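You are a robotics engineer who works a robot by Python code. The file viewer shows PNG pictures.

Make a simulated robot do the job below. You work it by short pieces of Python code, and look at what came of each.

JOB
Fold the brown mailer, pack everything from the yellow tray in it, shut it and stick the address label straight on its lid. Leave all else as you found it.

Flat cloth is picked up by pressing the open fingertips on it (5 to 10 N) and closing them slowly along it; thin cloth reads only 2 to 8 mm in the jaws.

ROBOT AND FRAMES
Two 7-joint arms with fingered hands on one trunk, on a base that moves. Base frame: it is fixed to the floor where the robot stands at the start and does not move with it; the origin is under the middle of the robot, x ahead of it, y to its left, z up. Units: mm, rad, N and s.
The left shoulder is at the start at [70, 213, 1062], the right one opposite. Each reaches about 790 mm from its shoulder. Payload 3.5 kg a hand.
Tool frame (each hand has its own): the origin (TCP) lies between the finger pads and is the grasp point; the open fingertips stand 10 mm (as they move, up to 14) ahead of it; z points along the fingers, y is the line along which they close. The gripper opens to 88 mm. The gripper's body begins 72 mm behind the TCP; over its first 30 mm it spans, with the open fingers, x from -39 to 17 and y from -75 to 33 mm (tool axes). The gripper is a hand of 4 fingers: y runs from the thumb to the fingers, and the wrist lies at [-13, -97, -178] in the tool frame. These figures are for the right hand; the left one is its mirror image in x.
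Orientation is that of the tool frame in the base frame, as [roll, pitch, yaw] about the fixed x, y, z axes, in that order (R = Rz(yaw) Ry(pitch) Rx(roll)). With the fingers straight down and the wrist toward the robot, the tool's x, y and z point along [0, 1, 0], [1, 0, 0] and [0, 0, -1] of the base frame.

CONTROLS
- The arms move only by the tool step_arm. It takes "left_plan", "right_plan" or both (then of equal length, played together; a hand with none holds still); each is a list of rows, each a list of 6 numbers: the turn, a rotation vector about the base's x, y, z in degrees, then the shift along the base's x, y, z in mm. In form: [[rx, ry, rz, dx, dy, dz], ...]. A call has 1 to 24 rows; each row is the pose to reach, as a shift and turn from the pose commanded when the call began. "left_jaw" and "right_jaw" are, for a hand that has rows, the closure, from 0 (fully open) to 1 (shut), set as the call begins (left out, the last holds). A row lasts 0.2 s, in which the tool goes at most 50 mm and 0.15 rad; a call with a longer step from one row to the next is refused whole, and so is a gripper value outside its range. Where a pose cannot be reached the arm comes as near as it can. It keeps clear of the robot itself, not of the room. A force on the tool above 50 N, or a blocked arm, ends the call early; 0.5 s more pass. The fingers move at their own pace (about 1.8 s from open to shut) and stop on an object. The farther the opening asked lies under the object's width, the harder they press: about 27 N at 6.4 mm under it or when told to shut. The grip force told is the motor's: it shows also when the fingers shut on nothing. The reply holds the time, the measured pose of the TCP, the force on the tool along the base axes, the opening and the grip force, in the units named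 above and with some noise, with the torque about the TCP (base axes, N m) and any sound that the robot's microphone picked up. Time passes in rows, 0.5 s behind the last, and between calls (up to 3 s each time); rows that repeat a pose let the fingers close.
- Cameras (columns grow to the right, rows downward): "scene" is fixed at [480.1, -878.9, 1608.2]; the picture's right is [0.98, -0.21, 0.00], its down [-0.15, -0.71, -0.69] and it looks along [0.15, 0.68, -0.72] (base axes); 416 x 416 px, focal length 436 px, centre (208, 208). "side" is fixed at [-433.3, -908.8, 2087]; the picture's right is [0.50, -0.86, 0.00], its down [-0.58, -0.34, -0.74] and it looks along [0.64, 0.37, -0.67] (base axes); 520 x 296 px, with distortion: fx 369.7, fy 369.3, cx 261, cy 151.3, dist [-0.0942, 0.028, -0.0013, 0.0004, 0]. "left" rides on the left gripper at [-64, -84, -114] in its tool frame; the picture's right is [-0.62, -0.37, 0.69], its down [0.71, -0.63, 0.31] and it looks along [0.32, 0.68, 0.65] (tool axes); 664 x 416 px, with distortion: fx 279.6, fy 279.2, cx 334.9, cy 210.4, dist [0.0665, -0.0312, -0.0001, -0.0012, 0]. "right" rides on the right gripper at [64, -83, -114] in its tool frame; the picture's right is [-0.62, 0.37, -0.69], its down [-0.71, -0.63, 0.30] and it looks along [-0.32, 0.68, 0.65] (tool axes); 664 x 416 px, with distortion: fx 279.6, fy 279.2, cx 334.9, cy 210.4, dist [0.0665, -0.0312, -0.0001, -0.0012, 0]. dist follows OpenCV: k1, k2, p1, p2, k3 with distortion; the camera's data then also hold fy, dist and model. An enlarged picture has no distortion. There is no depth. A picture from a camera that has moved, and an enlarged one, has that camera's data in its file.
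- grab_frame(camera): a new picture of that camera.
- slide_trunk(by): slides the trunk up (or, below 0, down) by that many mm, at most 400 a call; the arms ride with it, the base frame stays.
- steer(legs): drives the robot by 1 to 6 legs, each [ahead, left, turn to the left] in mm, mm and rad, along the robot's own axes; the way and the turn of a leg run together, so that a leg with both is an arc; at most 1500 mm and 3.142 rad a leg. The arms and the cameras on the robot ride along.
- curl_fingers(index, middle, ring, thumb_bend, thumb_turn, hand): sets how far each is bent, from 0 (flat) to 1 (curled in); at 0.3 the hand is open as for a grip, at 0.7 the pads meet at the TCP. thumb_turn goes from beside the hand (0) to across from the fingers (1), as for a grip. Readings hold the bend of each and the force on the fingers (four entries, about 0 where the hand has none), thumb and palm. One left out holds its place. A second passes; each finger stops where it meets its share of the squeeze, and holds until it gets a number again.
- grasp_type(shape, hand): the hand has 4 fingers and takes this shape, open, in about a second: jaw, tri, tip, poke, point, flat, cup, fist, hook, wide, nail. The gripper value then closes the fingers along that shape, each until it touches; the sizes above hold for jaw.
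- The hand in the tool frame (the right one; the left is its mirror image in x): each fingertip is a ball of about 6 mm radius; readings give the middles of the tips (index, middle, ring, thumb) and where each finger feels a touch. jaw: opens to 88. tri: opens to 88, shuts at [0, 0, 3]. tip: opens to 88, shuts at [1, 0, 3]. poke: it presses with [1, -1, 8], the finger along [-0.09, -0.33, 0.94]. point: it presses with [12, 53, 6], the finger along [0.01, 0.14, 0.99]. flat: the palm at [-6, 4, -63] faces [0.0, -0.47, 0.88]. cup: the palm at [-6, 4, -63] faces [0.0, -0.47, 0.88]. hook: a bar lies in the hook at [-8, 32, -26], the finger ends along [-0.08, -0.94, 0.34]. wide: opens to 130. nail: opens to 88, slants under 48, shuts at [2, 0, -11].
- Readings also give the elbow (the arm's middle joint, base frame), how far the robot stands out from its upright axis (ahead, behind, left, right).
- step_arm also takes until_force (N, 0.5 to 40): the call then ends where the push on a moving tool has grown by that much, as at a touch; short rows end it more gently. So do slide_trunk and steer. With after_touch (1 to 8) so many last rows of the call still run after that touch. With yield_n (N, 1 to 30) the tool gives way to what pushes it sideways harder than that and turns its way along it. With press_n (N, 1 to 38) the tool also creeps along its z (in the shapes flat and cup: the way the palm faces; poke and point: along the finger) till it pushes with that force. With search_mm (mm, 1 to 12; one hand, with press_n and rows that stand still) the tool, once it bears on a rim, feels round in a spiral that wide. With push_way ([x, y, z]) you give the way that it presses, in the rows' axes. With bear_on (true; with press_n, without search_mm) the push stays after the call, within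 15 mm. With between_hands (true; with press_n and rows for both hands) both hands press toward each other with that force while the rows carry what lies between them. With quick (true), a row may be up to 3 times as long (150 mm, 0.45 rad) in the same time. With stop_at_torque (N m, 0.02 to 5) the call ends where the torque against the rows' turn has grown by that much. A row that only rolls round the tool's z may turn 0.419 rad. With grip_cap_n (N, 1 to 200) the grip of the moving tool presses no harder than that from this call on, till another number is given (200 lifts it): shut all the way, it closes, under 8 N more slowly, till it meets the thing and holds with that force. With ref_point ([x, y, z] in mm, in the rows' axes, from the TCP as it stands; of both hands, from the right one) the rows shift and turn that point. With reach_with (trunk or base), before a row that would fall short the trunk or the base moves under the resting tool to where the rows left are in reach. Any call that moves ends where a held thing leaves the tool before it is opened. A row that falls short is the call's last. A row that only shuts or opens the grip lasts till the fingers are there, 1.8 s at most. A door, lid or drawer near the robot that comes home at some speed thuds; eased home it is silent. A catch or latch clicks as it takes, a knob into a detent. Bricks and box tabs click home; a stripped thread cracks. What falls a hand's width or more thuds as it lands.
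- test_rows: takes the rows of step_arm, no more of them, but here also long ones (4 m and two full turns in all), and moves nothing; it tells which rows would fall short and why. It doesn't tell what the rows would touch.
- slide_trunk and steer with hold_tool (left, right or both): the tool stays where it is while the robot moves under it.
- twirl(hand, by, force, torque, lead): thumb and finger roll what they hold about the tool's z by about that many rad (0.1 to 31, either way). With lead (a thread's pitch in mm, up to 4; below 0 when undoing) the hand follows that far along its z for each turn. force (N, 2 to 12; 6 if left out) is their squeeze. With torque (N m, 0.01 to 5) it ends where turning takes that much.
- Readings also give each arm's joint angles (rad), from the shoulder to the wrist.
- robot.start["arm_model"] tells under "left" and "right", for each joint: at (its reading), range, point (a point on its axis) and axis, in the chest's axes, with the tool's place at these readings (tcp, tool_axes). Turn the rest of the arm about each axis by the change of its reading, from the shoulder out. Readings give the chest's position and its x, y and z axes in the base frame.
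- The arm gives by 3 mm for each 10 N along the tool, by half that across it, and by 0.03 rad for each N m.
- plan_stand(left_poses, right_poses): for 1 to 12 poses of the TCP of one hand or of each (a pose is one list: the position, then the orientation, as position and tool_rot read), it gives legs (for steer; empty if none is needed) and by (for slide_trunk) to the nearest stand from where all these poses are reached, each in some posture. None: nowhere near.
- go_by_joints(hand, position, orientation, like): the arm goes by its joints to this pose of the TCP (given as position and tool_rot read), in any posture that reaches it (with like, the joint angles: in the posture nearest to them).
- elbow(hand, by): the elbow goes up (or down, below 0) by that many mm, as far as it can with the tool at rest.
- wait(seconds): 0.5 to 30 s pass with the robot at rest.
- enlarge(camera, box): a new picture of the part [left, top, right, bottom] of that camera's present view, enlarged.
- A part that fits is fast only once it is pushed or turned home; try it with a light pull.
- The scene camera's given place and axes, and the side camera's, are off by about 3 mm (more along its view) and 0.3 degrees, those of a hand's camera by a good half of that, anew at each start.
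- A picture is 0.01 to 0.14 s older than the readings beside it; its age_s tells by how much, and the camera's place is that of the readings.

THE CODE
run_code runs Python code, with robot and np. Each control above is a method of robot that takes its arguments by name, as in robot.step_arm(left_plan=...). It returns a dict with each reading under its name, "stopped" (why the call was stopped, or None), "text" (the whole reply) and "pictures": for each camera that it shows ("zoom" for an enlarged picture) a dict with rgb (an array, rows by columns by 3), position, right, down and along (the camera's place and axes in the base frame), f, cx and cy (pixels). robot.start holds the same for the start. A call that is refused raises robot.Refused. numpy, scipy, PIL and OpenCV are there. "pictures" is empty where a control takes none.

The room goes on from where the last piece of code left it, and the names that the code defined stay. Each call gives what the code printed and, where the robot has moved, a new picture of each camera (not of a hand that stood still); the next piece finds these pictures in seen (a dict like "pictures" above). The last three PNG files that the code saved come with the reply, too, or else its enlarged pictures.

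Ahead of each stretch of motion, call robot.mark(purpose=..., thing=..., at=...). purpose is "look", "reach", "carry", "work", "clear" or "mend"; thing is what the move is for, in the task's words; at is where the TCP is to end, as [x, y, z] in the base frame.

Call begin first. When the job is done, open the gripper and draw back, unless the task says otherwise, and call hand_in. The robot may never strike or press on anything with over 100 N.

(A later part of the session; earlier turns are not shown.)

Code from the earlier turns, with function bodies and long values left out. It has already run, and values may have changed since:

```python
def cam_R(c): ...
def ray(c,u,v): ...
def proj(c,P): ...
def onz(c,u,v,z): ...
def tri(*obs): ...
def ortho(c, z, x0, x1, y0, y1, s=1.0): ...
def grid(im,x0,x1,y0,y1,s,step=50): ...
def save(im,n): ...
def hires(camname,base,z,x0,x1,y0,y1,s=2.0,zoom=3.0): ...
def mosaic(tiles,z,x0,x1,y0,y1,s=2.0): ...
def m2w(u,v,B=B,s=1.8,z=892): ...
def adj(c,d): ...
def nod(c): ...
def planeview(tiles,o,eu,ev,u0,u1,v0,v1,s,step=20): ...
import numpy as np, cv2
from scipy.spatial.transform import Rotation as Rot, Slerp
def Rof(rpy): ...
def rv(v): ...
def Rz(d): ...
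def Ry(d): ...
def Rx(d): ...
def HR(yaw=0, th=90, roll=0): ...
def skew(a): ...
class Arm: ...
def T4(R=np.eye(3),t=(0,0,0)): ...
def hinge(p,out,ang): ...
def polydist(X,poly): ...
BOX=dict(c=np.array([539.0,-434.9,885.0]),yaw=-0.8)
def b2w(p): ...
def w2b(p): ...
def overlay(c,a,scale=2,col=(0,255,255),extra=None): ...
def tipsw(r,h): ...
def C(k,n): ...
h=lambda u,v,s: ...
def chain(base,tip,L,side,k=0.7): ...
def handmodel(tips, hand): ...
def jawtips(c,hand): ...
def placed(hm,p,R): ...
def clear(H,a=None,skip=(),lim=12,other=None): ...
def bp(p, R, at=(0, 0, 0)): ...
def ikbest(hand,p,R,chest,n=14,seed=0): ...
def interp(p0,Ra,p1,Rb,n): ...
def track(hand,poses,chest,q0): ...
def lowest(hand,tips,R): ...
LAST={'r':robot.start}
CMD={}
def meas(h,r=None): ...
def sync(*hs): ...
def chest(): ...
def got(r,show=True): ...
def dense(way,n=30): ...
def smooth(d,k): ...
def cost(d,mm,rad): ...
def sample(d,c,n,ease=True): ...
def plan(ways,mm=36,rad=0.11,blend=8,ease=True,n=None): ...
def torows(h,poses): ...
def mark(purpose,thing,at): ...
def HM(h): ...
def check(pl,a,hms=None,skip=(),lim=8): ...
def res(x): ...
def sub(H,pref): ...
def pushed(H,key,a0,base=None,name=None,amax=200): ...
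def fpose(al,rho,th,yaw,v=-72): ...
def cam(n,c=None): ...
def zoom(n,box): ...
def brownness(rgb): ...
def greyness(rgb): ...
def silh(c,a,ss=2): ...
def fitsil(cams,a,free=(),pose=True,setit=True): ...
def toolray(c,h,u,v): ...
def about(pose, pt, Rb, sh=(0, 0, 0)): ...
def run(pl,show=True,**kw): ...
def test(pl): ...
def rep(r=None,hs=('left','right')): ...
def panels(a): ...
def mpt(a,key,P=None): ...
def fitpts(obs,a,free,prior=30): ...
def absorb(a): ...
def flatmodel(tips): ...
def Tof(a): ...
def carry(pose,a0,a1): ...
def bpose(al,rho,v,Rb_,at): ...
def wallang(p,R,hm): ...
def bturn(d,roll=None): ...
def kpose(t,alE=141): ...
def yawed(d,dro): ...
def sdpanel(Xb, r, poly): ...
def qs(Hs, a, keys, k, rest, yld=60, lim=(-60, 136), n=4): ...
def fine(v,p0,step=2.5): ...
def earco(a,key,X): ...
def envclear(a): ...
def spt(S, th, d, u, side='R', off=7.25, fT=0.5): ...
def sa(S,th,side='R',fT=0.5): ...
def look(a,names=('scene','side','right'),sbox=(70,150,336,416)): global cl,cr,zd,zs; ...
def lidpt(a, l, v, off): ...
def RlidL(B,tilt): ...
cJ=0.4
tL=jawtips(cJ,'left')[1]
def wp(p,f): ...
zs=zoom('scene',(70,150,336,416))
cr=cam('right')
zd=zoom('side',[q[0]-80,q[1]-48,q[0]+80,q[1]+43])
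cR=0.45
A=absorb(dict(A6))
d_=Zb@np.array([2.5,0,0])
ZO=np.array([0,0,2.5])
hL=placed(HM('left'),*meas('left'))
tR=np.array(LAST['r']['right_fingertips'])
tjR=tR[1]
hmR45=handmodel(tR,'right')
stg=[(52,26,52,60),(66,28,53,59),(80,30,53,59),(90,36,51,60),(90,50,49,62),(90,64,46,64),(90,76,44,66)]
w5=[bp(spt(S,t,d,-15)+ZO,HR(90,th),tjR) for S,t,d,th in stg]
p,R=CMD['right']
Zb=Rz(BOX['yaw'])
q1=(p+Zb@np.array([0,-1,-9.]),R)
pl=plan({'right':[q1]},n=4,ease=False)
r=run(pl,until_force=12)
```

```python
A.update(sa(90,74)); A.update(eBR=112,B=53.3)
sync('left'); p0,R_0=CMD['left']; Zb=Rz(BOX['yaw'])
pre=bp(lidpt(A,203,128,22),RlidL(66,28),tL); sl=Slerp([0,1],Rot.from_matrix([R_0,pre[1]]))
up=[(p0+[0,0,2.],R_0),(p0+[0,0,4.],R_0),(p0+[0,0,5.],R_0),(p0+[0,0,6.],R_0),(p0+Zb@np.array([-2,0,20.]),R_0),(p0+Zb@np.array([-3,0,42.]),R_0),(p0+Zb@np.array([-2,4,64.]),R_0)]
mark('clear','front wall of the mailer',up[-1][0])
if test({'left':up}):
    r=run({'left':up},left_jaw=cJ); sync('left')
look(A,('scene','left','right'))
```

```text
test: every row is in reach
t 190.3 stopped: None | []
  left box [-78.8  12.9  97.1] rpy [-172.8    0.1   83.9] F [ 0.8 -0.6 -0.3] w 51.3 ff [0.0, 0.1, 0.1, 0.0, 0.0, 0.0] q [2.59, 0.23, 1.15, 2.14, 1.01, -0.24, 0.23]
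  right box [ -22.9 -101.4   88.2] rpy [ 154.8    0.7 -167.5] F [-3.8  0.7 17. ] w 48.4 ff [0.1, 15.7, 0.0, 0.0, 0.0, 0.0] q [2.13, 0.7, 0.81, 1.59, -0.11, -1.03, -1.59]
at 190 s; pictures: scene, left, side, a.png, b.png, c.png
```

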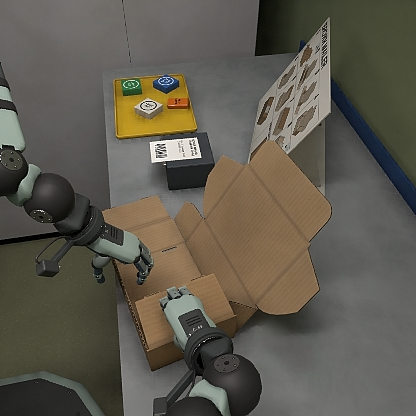

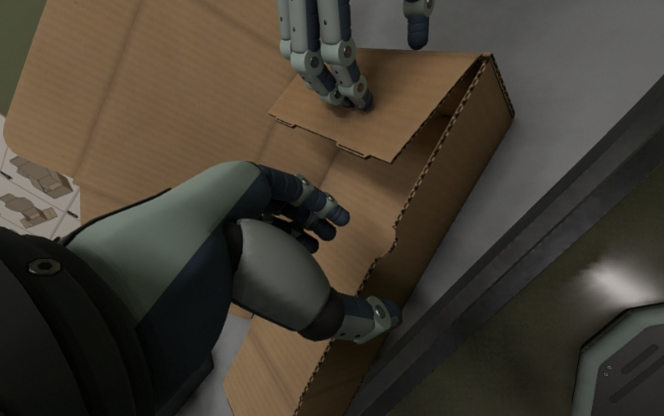

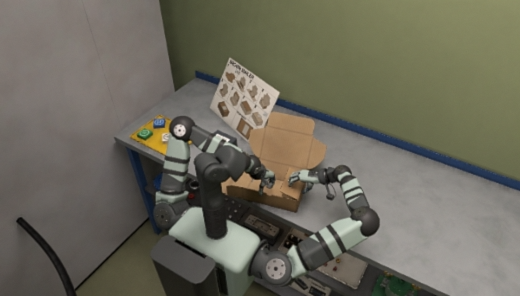

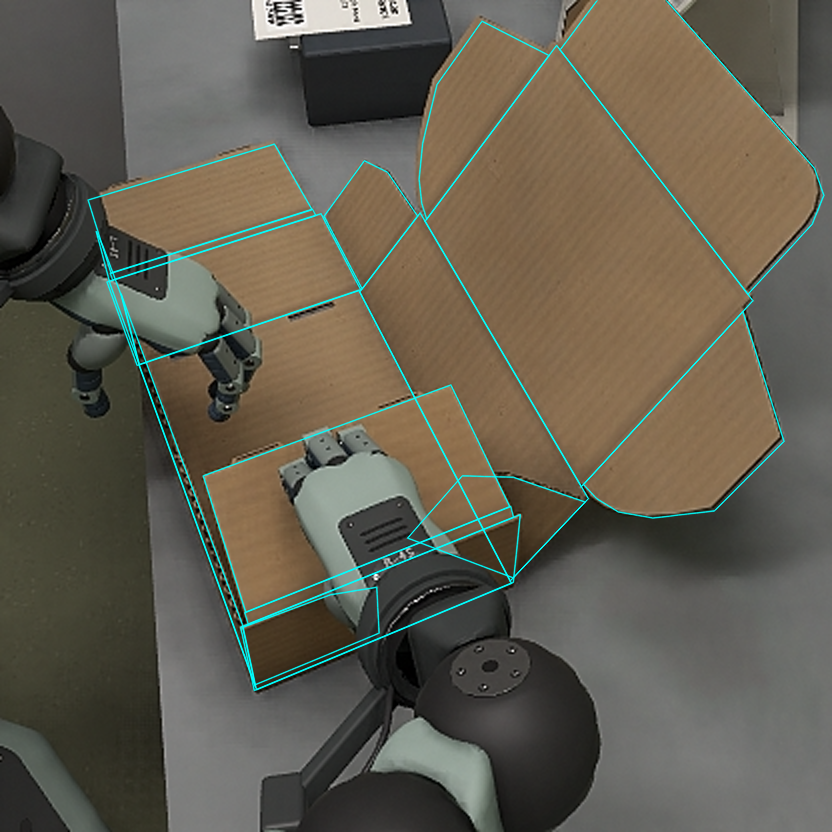

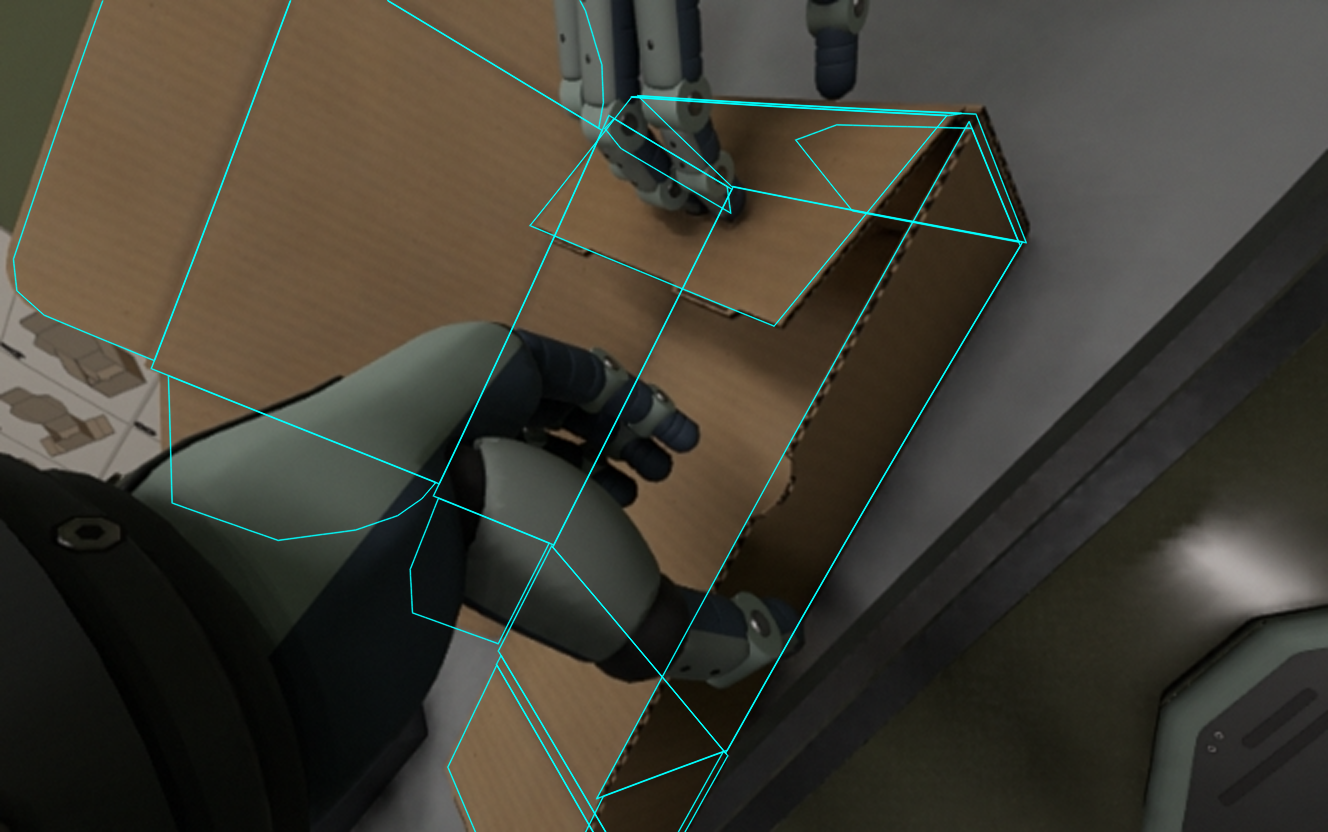

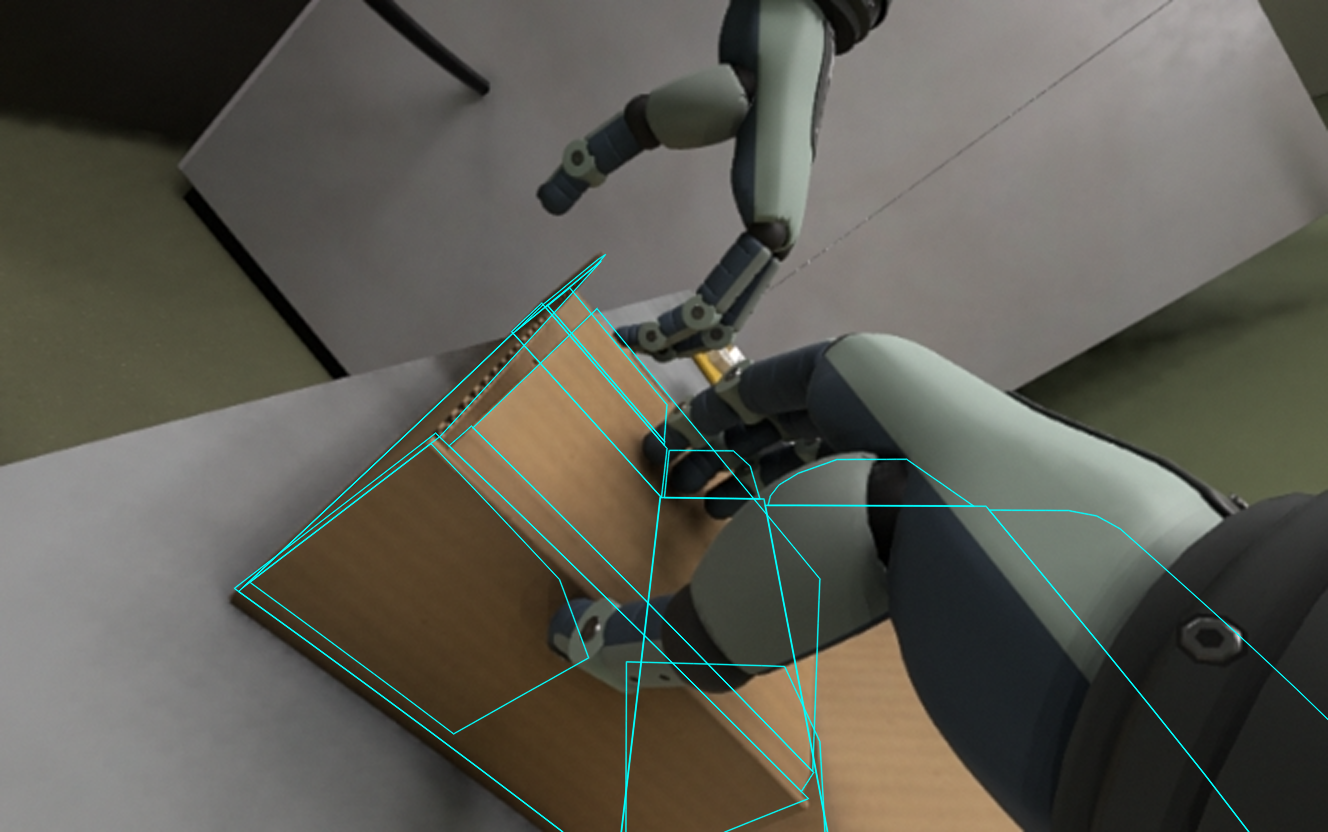

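```python
tLr=np.array(LAST['r']['left_fingertips']); print(tLr); tL=tLr[1]; hmL4=handmodel(tLr,'left')
R_0=CMD['left'][1]
pre=bp(lidpt(A,200,126,22),RlidL(68,25),tL); sl=Slerp([0,1],Rot.from_matrix([R_0,pre[1]]))
wL=[wp((15,85,160),0.4),wp((140,140,222),0.85),pre]
plL=plan({'left':wL},mm=36,rad=0.11,blend=10)
check(plL,A,{'left':hmL4},lim=14)
ins=bp(lidpt(A,186,78,14),RlidL(64,25),tL)
print(clear(placed(hmL4,*ins),A,(),14)); test({'left':[pre,ins]})
mark('reach','lid of the mailer, to pull the back wall upright',pre[0])
if test(plL):
    r=run(plL); look(A,('scene','side','left'),sbox=(110,110,376,376))
```

```text
[[ -5.3  31.7   2.9]
 [  8.5  32.    3.6]
 [ 22.4  31.9  -0.1]
 [  0.1 -33.6   2.7]]
left 13 rows; ik err 0.0 margin 0.38 q end [ 2.1  0.6  1.1  0.9  0.6 -0.8  0.1]
   11 {'tuck': ('index3', 13.8)}
{'tuck': ('index3', 4.3)}
test: every row is in reach
test: every row is in reach
t 193.5 stopped: None | []
  left box [229.1 125.5 229.5] rpy [-136.8   57.2  139.9] F [-0.2  0.3  0. ] w 51.4 ff [0.0, 0.1, 0.1, 0.0, 0.0, 0.1] q [2.14, 0.64, 1.06, 0.95, 0.53, -0.78, 0.16]
  right box [ -21.4 -104.4   87.8] rpy [ 155.     0.5 -168. ] F [ 0.2 -6.6 14.9] w 47.8 ff [0.0, 16.2, 0.0, 0.0, 0.0, 0.0] q [2.14, 0.71, 0.81, 1.6, -0.1, -1.03, -1.59]
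at 194 s; pictures: scene, left, side, a.png, b.png, c.png
```

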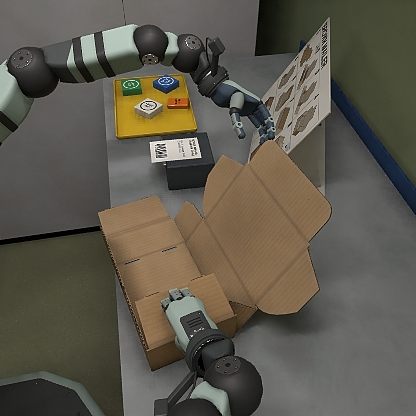

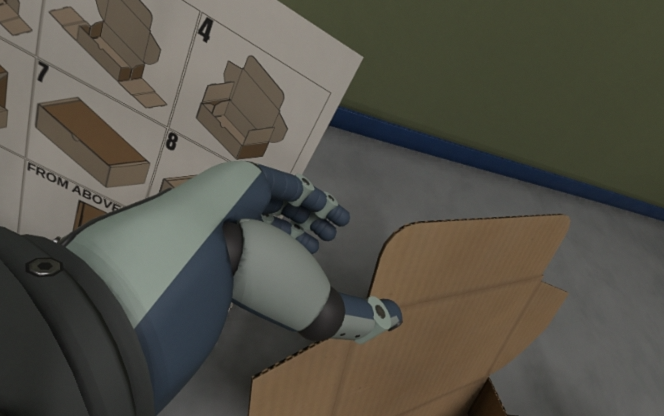

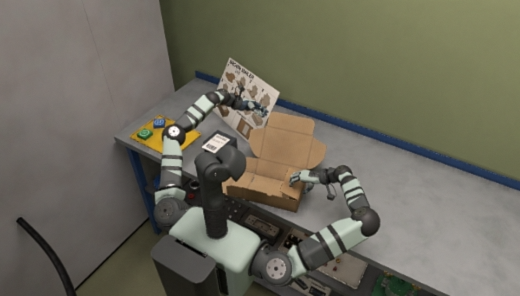

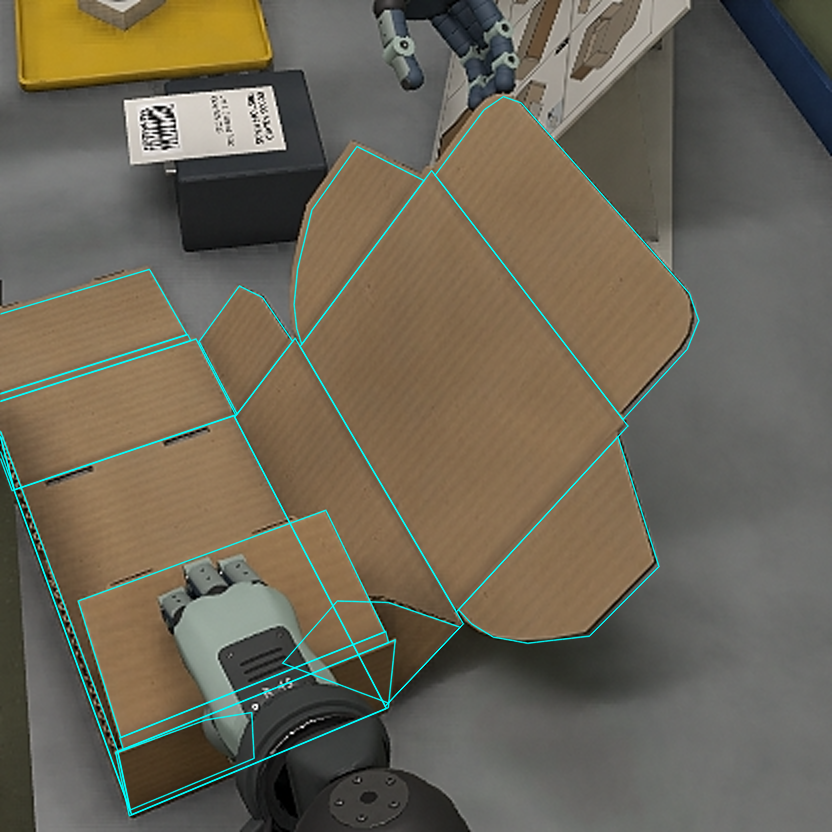

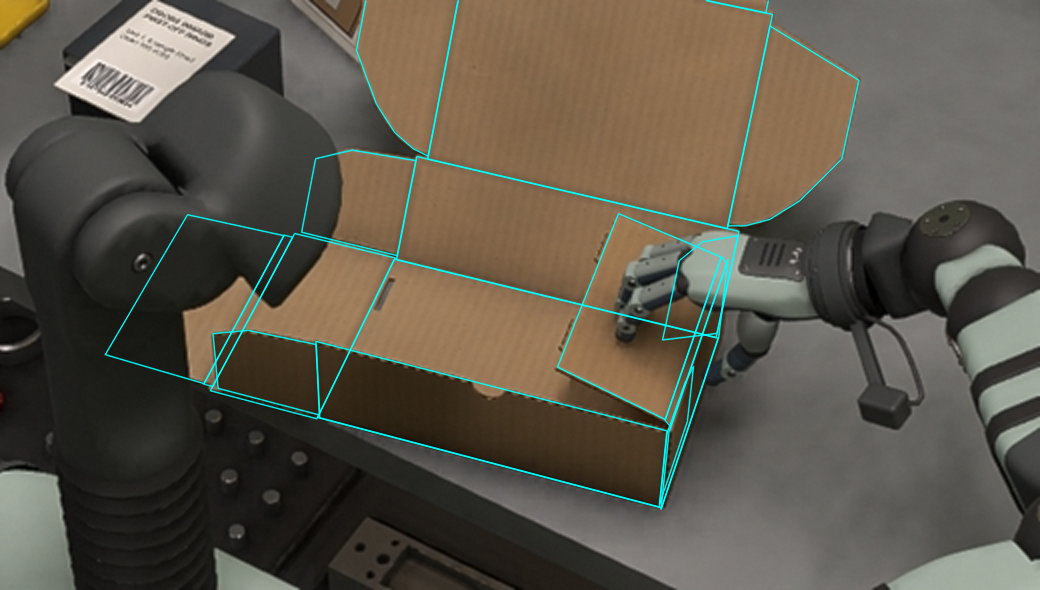

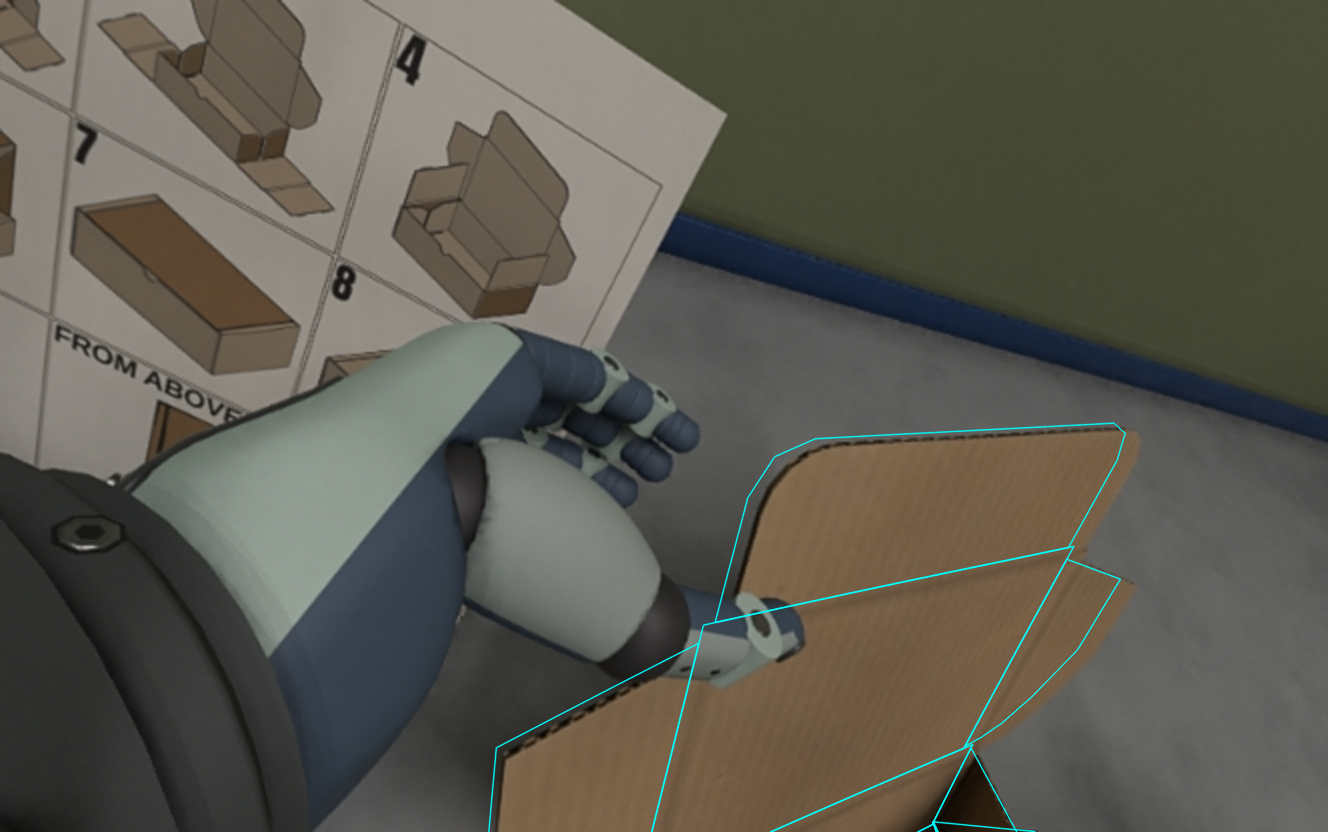

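```python
def hook(B,lid=3,tuck=1,off=7.5): return bp(lidpt(dict(B=B,lid=lid,tuck=tuck),184,78,off),RlidL(min(B+10,86),25),tL)
ins=bp(lidpt(A,186,78,17),RlidL(64,25),tL)
vL=plan({'left':[ins]},n=4)['left']+[hook(53,1,0),hook(54),hook(55),hook(57),hook(60),hook(63),hook(66)]
p,R=CMD['right']; Zb=Rz(BOX['yaw'])
vR=[(p+Zb@np.array([0,-1.5*f,11.*f]),R) for f in (0,0,0,0.25,0.6,0.9,1,1,1,1,1)]
pl={'left':vL,'right':vR}
mark('work','lid of the mailer, pulled until the back wall is upright',hook(87)[0])
if test(pl):
    r=run(pl); print(w2b(tipsw(r,'right')), Zb.T@np.array(r['right_ft_force']), r.get('left_touch'))
    look(dict(A,B=66,lid=3,eBR=103),('scene','side','right'),sbox=(70,120,366,416))
```

```text
test: every row is in reach
t 196.9 stopped: None | []
  left box [150.   78.3 254.6] rpy [-149.7   61.8  129.1] F [ 0.5  0.5 -0.1] w 52.3 ff [0.3, 0.0, 0.0, 0.1, 0.0, 0.1] q [2.26, 0.84, 1.21, 1.53, 0.59, -0.35, 0.25]
  right box [ -21.3 -105.4   90.5] rpy [ 156.    -0.2 -168.2] F [-1.4 -0.9  1.9] w 47.5 ff [0.0, 2.2, 0.0, 0.1, 0.0, 0.0] q [2.15, 0.7, 0.8, 1.6, -0.09, -1.04, -1.58]
[[ -25.9  -77.2   99.8]
 [ -11.9  -76.8  100.6]
 [   1.4  -77.3  103.1]
 [ -21.3 -132.5   75.3]] [-1.6 -0.6  1.9] None
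at 197 s; pictures: scene, right, left, side, a.png, b.png, c.png
```

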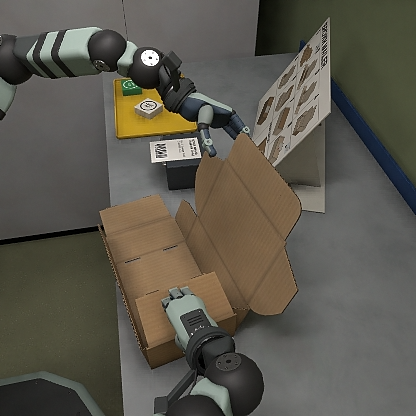

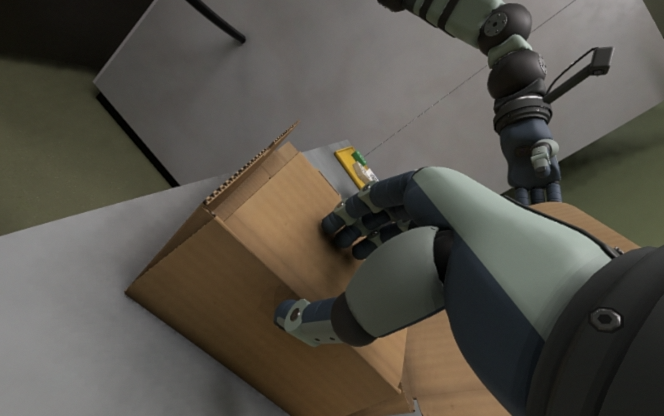

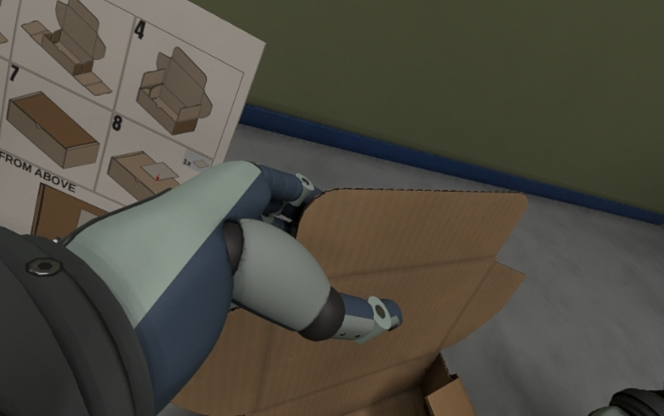

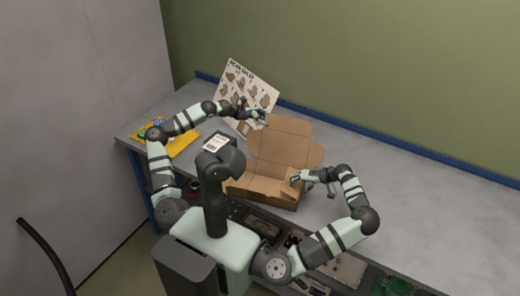

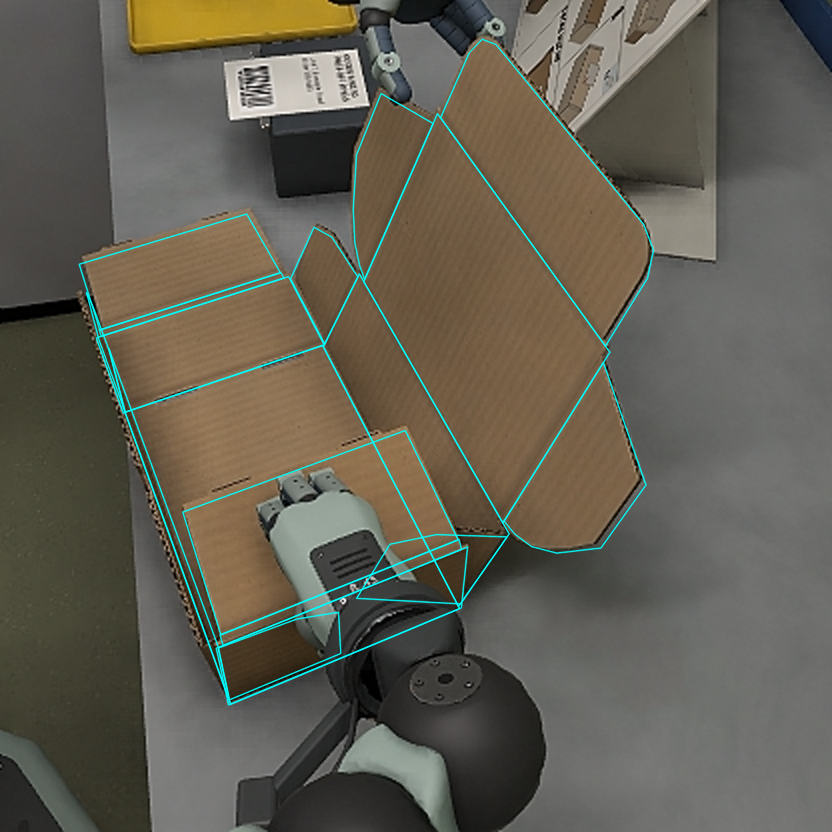

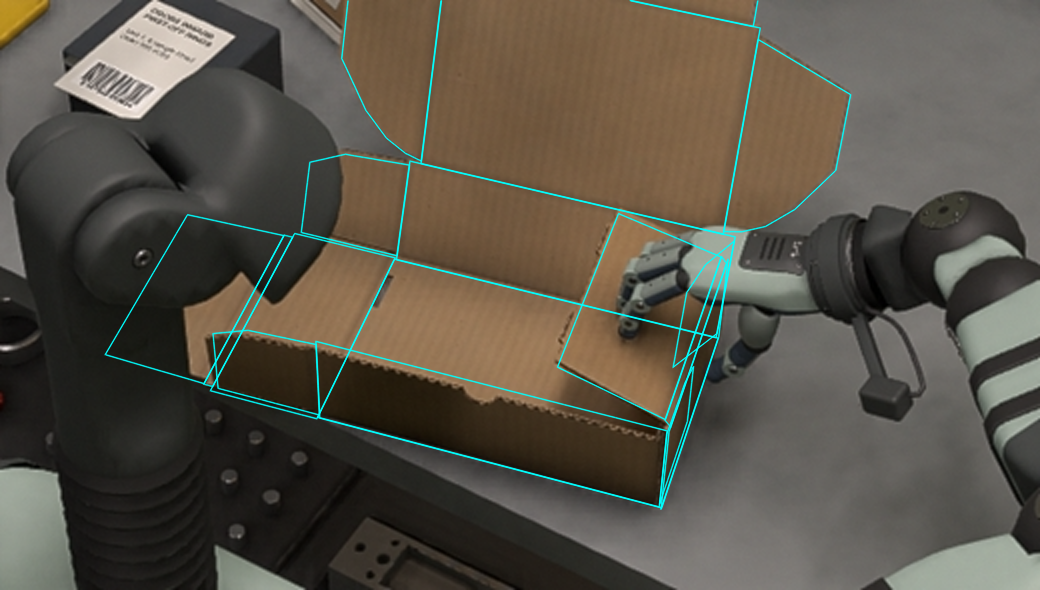

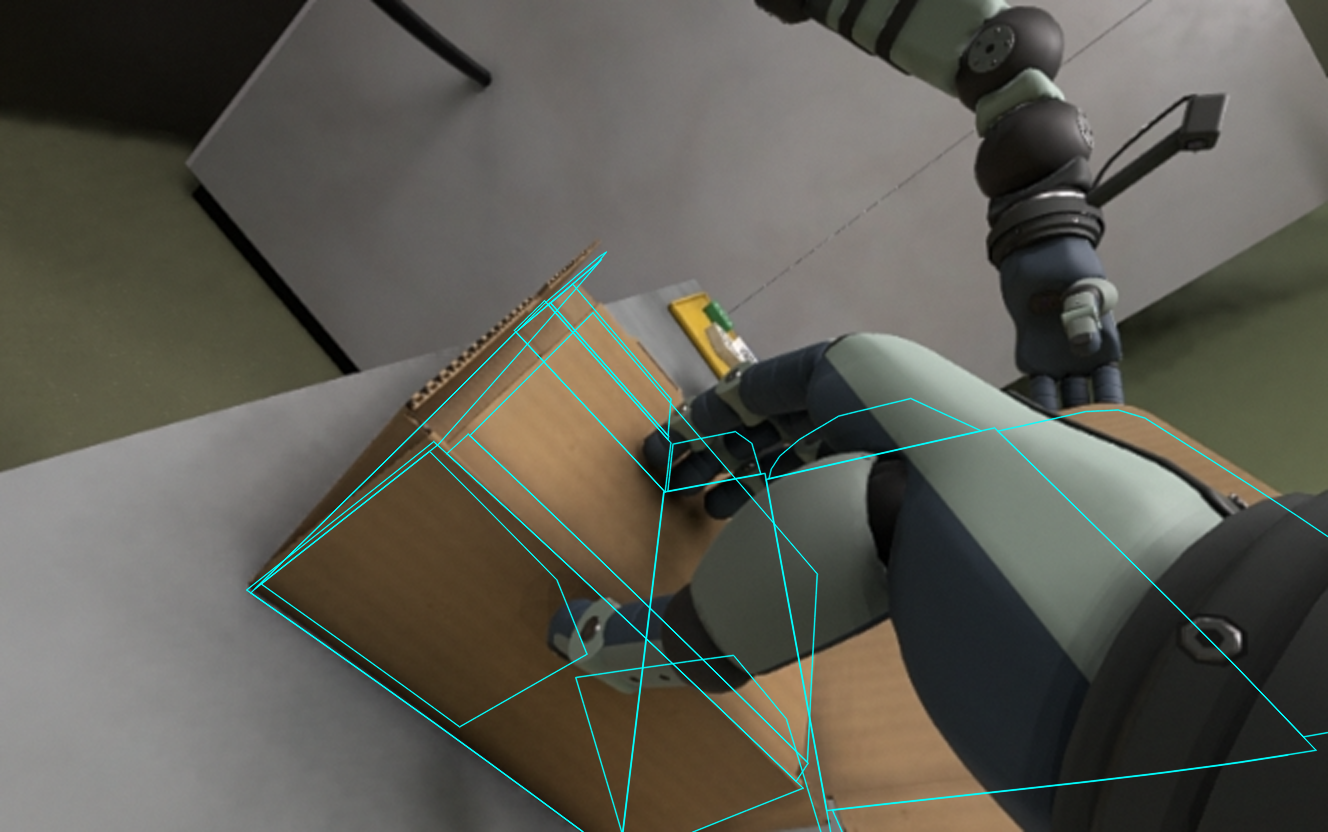

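```python
vL=[hook(b) for b in (69,72.5,76,79,82,84.5,86.5,87.5,87.5)]
p,R=CMD['right']
vR=[(p+Zb@np.array([0,3*f,-8.*f]),R) for f in (0,0,0,0.1,0.25,0.45,0.7,0.9,1)]
pl={'left':vL,'right':vR}
if test(pl):
    r=run(pl); print(w2b(tipsw(r,'right')), Zb.T@np.array(r['right_ft_force']), r.get('left_touch'))
    A.update(B=87,lid=3,eBR=91,F=82); A.update(sa(89,84))
    look(A,('scene','side','right'),sbox=(70,120,366,416))
```

```text
test: every row is in reach
t 199.0 stopped: None | []
  left box [ 53.7  78.5 270.4] rpy [-170.6   64.9  110.2] F [0.2 0.1 0.4] w 52.0 ff [0.0, 0.0, 0.2, 0.0, 0.0, 0.0] q [2.43, 1.06, 1.24, 2.02, 0.65, -0.09, 0.34]
  right box [ -23.  -102.5   81.4] rpy [ 156.    -0.2 -168.2] F [ 0.2 -0.3  3.4] w 48.5 ff [0.0, 2.5, 0.0, 0.0, 0.1, 0.0] q [2.14, 0.7, 0.79, 1.61, -0.1, -1.02, -1.59]
[[ -27.6  -74.3   90.7]
 [ -13.7  -73.6   90.9]
 [  -0.3  -74.4   94. ]
 [ -22.9 -129.6   66.2]] [ 0.1 -0.3  3.4] None
at 199 s; pictures: scene, right, left, side, a.png, b.png, c.png
```

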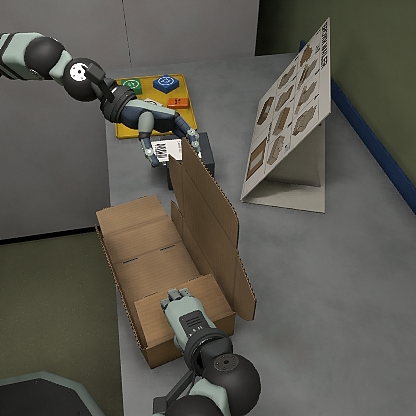

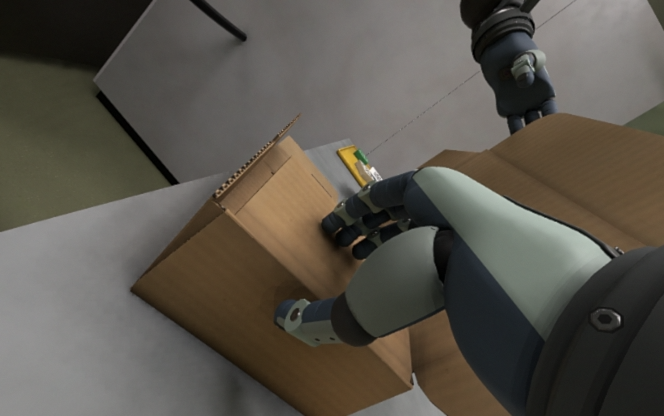

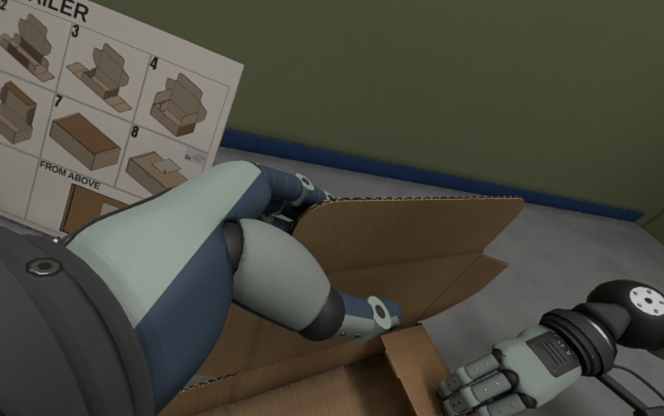

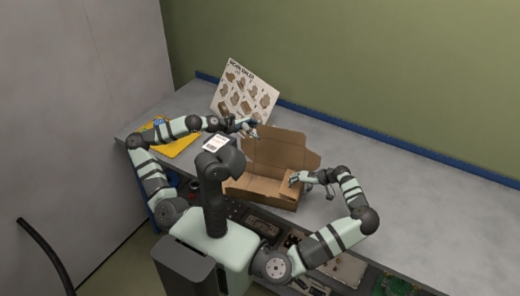

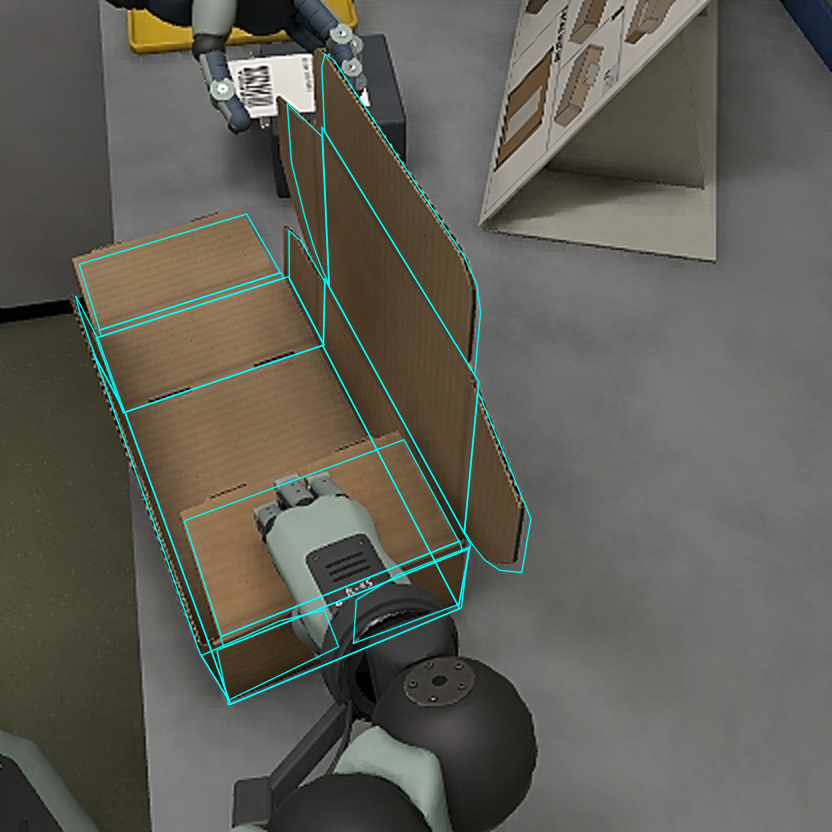

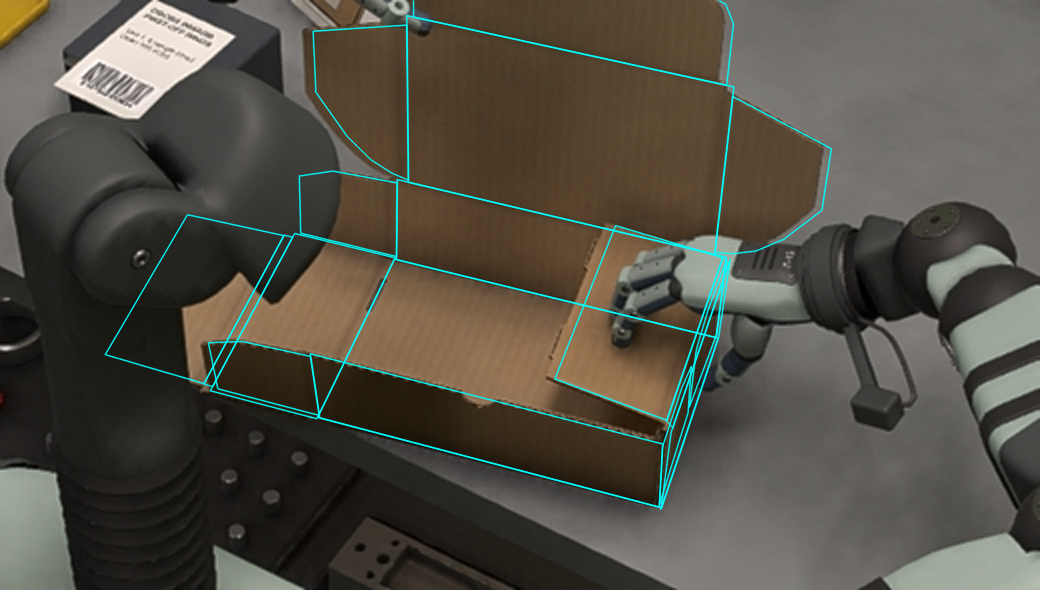

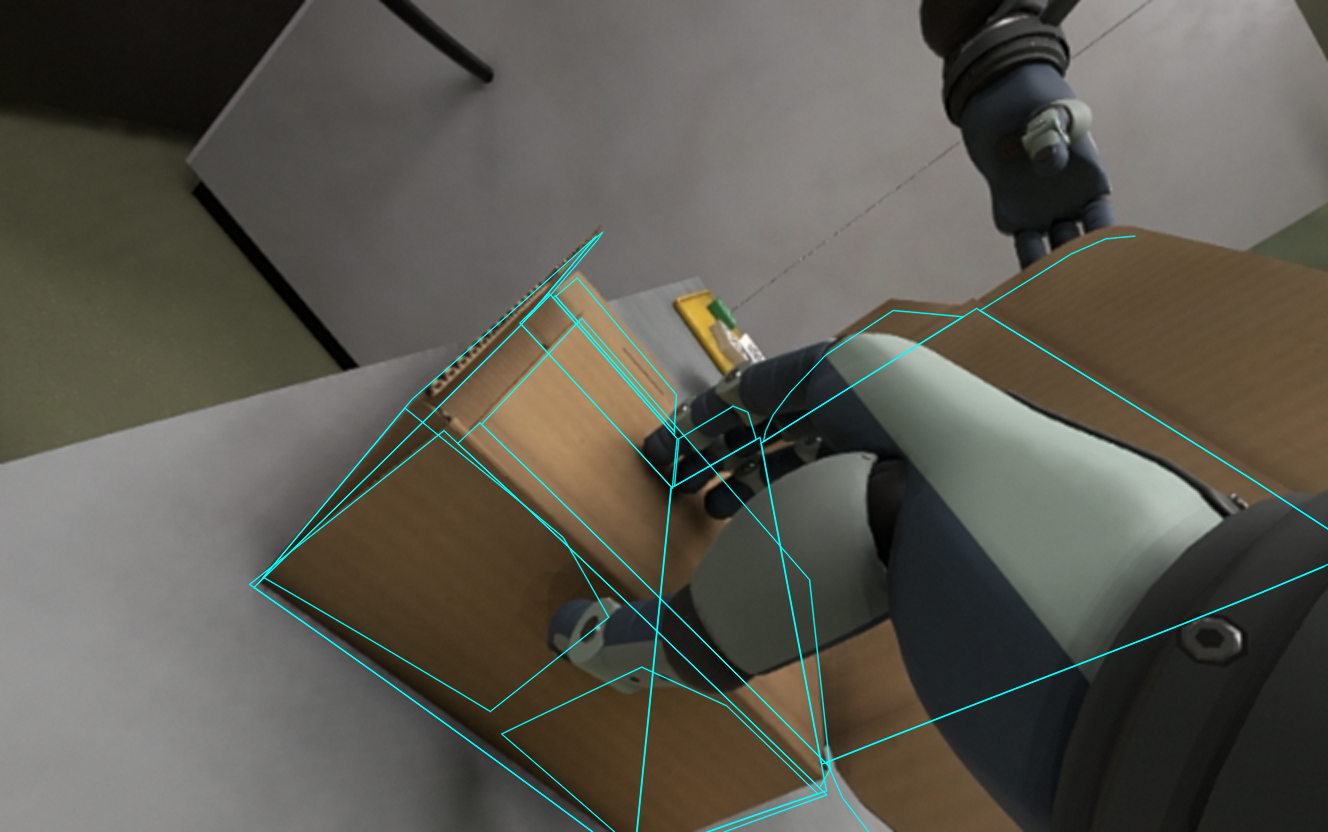

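```python
cl=cam('left')
ob=[(zs,2,(521,511),('dR',5)),(zs,2,(279,97),('dL',5)),(zs,2,(272,359),'LB'),(zs,2,(170,394),'LF'),(zs,2,(72,259),('IL',3)),(zs,2,(239,211),('IL',2)),(zs,2,(180,511),('IR',3)),(zs,2,(398,432),('IR',2)),(zs,2,(205,646),('F',3)),(zs,2,(229,702),('SR',0)),(zs,2,(463,603),('SR',1)),
    (zd,2,(824,146),('dR',5)),(zd,2,(547,377),('IR',3)),(zd,2,(660,438),('F',3)),(zd,2,(659,506),('SR',0)),(zd,2,(606,224),('IR',2)),
    (cr,2,(579,272),('IR',3)),(cr,2,(447,418),('SR',3)),(cr,2,(262,580),('SR',0)),(cr,2,(429,391),('F',3))]
A7=fitpts(ob,A,['tu','tv','rz','B','F','SR','TR','IR','lid'],prior=20); A=absorb(dict(A7))
tR=np.array(LAST['r']['right_fingertips']); print(w2b(tipsw(LAST['r'],'right')))
hmR45=handmodel(tR,'right'); tjR=np.array([-9.5,30.6,3]); thb=np.array([-0.5,-30.6,3.1])
stg=[(89,95,45,72),(89,108,46,80),(89,122,48,89),(89,134,50,97)]
w6=[bp(spt(S,t,d,-14)+ZO,HR(90,th),tjR) for S,t,d,th in stg]
for q,(S,t,d,th) in zip(w6,stg): print(w2b(q[0]),w2b(q[0]+q[1]@tjR).round(0),w2b(q[0]+q[1]@thb).round(0), clear(placed(hmR45,*q),dict(A,**sa(S,t)),(),10))
test({'right':w6})
```

```text
{'tu': -1.3, 'tv': 3.9, 'rz': 0.7, 'B': 88.9, 'F': 84.4, 'SR': 90.2, 'TR': 42.6, 'IR': 39.6, 'lid': 0.5}
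res mm [2.1, 2.2, 2.3, 2.4, 3.1, 0.5, 1.6, 0.5, 1.0, 1.9, 3.6, 0.7, 0.2, 0.7, 2.1, 0.7, 13.7, 1.4, 1.6, 2.7]
BOX {'c': array([ 509.1, -423.1,  881. ]), 'yaw': np.float64(12.268723910351813)}
[[ -27.2  -77.9   90.7]
 [ -13.3  -77.3   90.9]
 [   0.1  -78.3   94. ]
 [ -23.2 -133.2   66.2]]
[-23.5 -98.4  79.3] [-14. -68.  86.] [ -23. -127.   67.] {'eFR': ('thumb3', 3.5), 'SR': ('thumb3', 0.8), 'TR': ('thumb3', 3.5), 'IR': ('index3', 2.2)}
[-23.5 -97.9  72.3] [-14. -67.  75.] [ -23. -127.   64.] {'eFR': ('thumb3', 4.4), 'SR': ('thumb3', 1.8), 'TR': ('thumb3', 4.7), 'IR': ('index3', 2.0)}
[-23.5 -98.7  64.5] [-14. -68.  62.] [ -23. -129.   61.] {'eFR': ('thumb3', 6.1), 'SR': ('thumb3', 3.5), 'TR': ('thumb3', 5.7), 'IR': ('index3', 1.7)}
[ -23.5 -101.1   57.8] [-14. -71.  51.] [ -23. -132.   58.] {'eFR': ('thumb3', 8.7), 'SR': ('thumb3', 6.2), 'TR': ('thumb2', 6.7), 'IR': ('index3', 1.3)}
test: every row is in reach
at 199 s; pictures: scene, side
```

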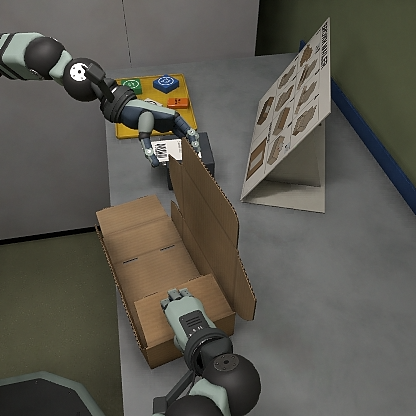

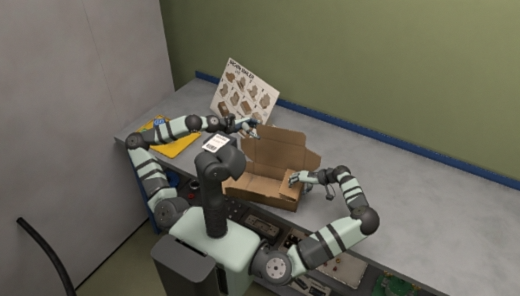

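```python
w6=[bp((-23,v,h),HR(90,th),thb) for v,h,th in [(-126.5,66,71),(-125.8,65,80),(-125.8,64,90),(-125.8,62,99)]]
pl=plan({'right':w6},mm=6,rad=0.065,blend=8)
mark('work','right inner panel of the mailer',w6[-1][0])
if test(pl):
    r=run(pl,until_force=15); print(w2b(tipsw(r,'right')), Zb.T@np.array(r['right_ft_force']), r.get('right_touch'))
    A.update(sa(89,130))
    look(A,('scene','side','right'),sbox=(70,150,336,416))
```

```text
test: every row is in reach
t 201.2 stopped: None | []
  left box [ 55.4  75.3 271. ] rpy [-170.5   64.9  110.2] F [-0.5 -0.8  0.3] w 52.0 ff [0.1, 0.1, 0.1, 0.1, 0.0, 0.0] q [2.43, 1.06, 1.24, 2.02, 0.64, -0.09, 0.34]
  right box [-21.1 -95.1  59.2] rpy [-170.8   -0.2 -167.5] F [-0.6  0.7  1.1] w 48.8 ff [0.1, 2.0, 0.0, 0.1, 0.0, 0.1] q [2.4, 0.3, 0.63, 1.64, 0.2, -0.9, -1.63]
[[ -25.7  -66.4   51.5]
 [ -11.8  -65.7   51.3]
 [   1.6  -64.6   54.4]
 [ -21.  -126.1   61.3]] [-0.4  0.8  1.1] [None, [-9.5, 31.1, 10.1], None, None]
at 201 s; pictures: scene, right, side, a.png, b.png, c.png
```

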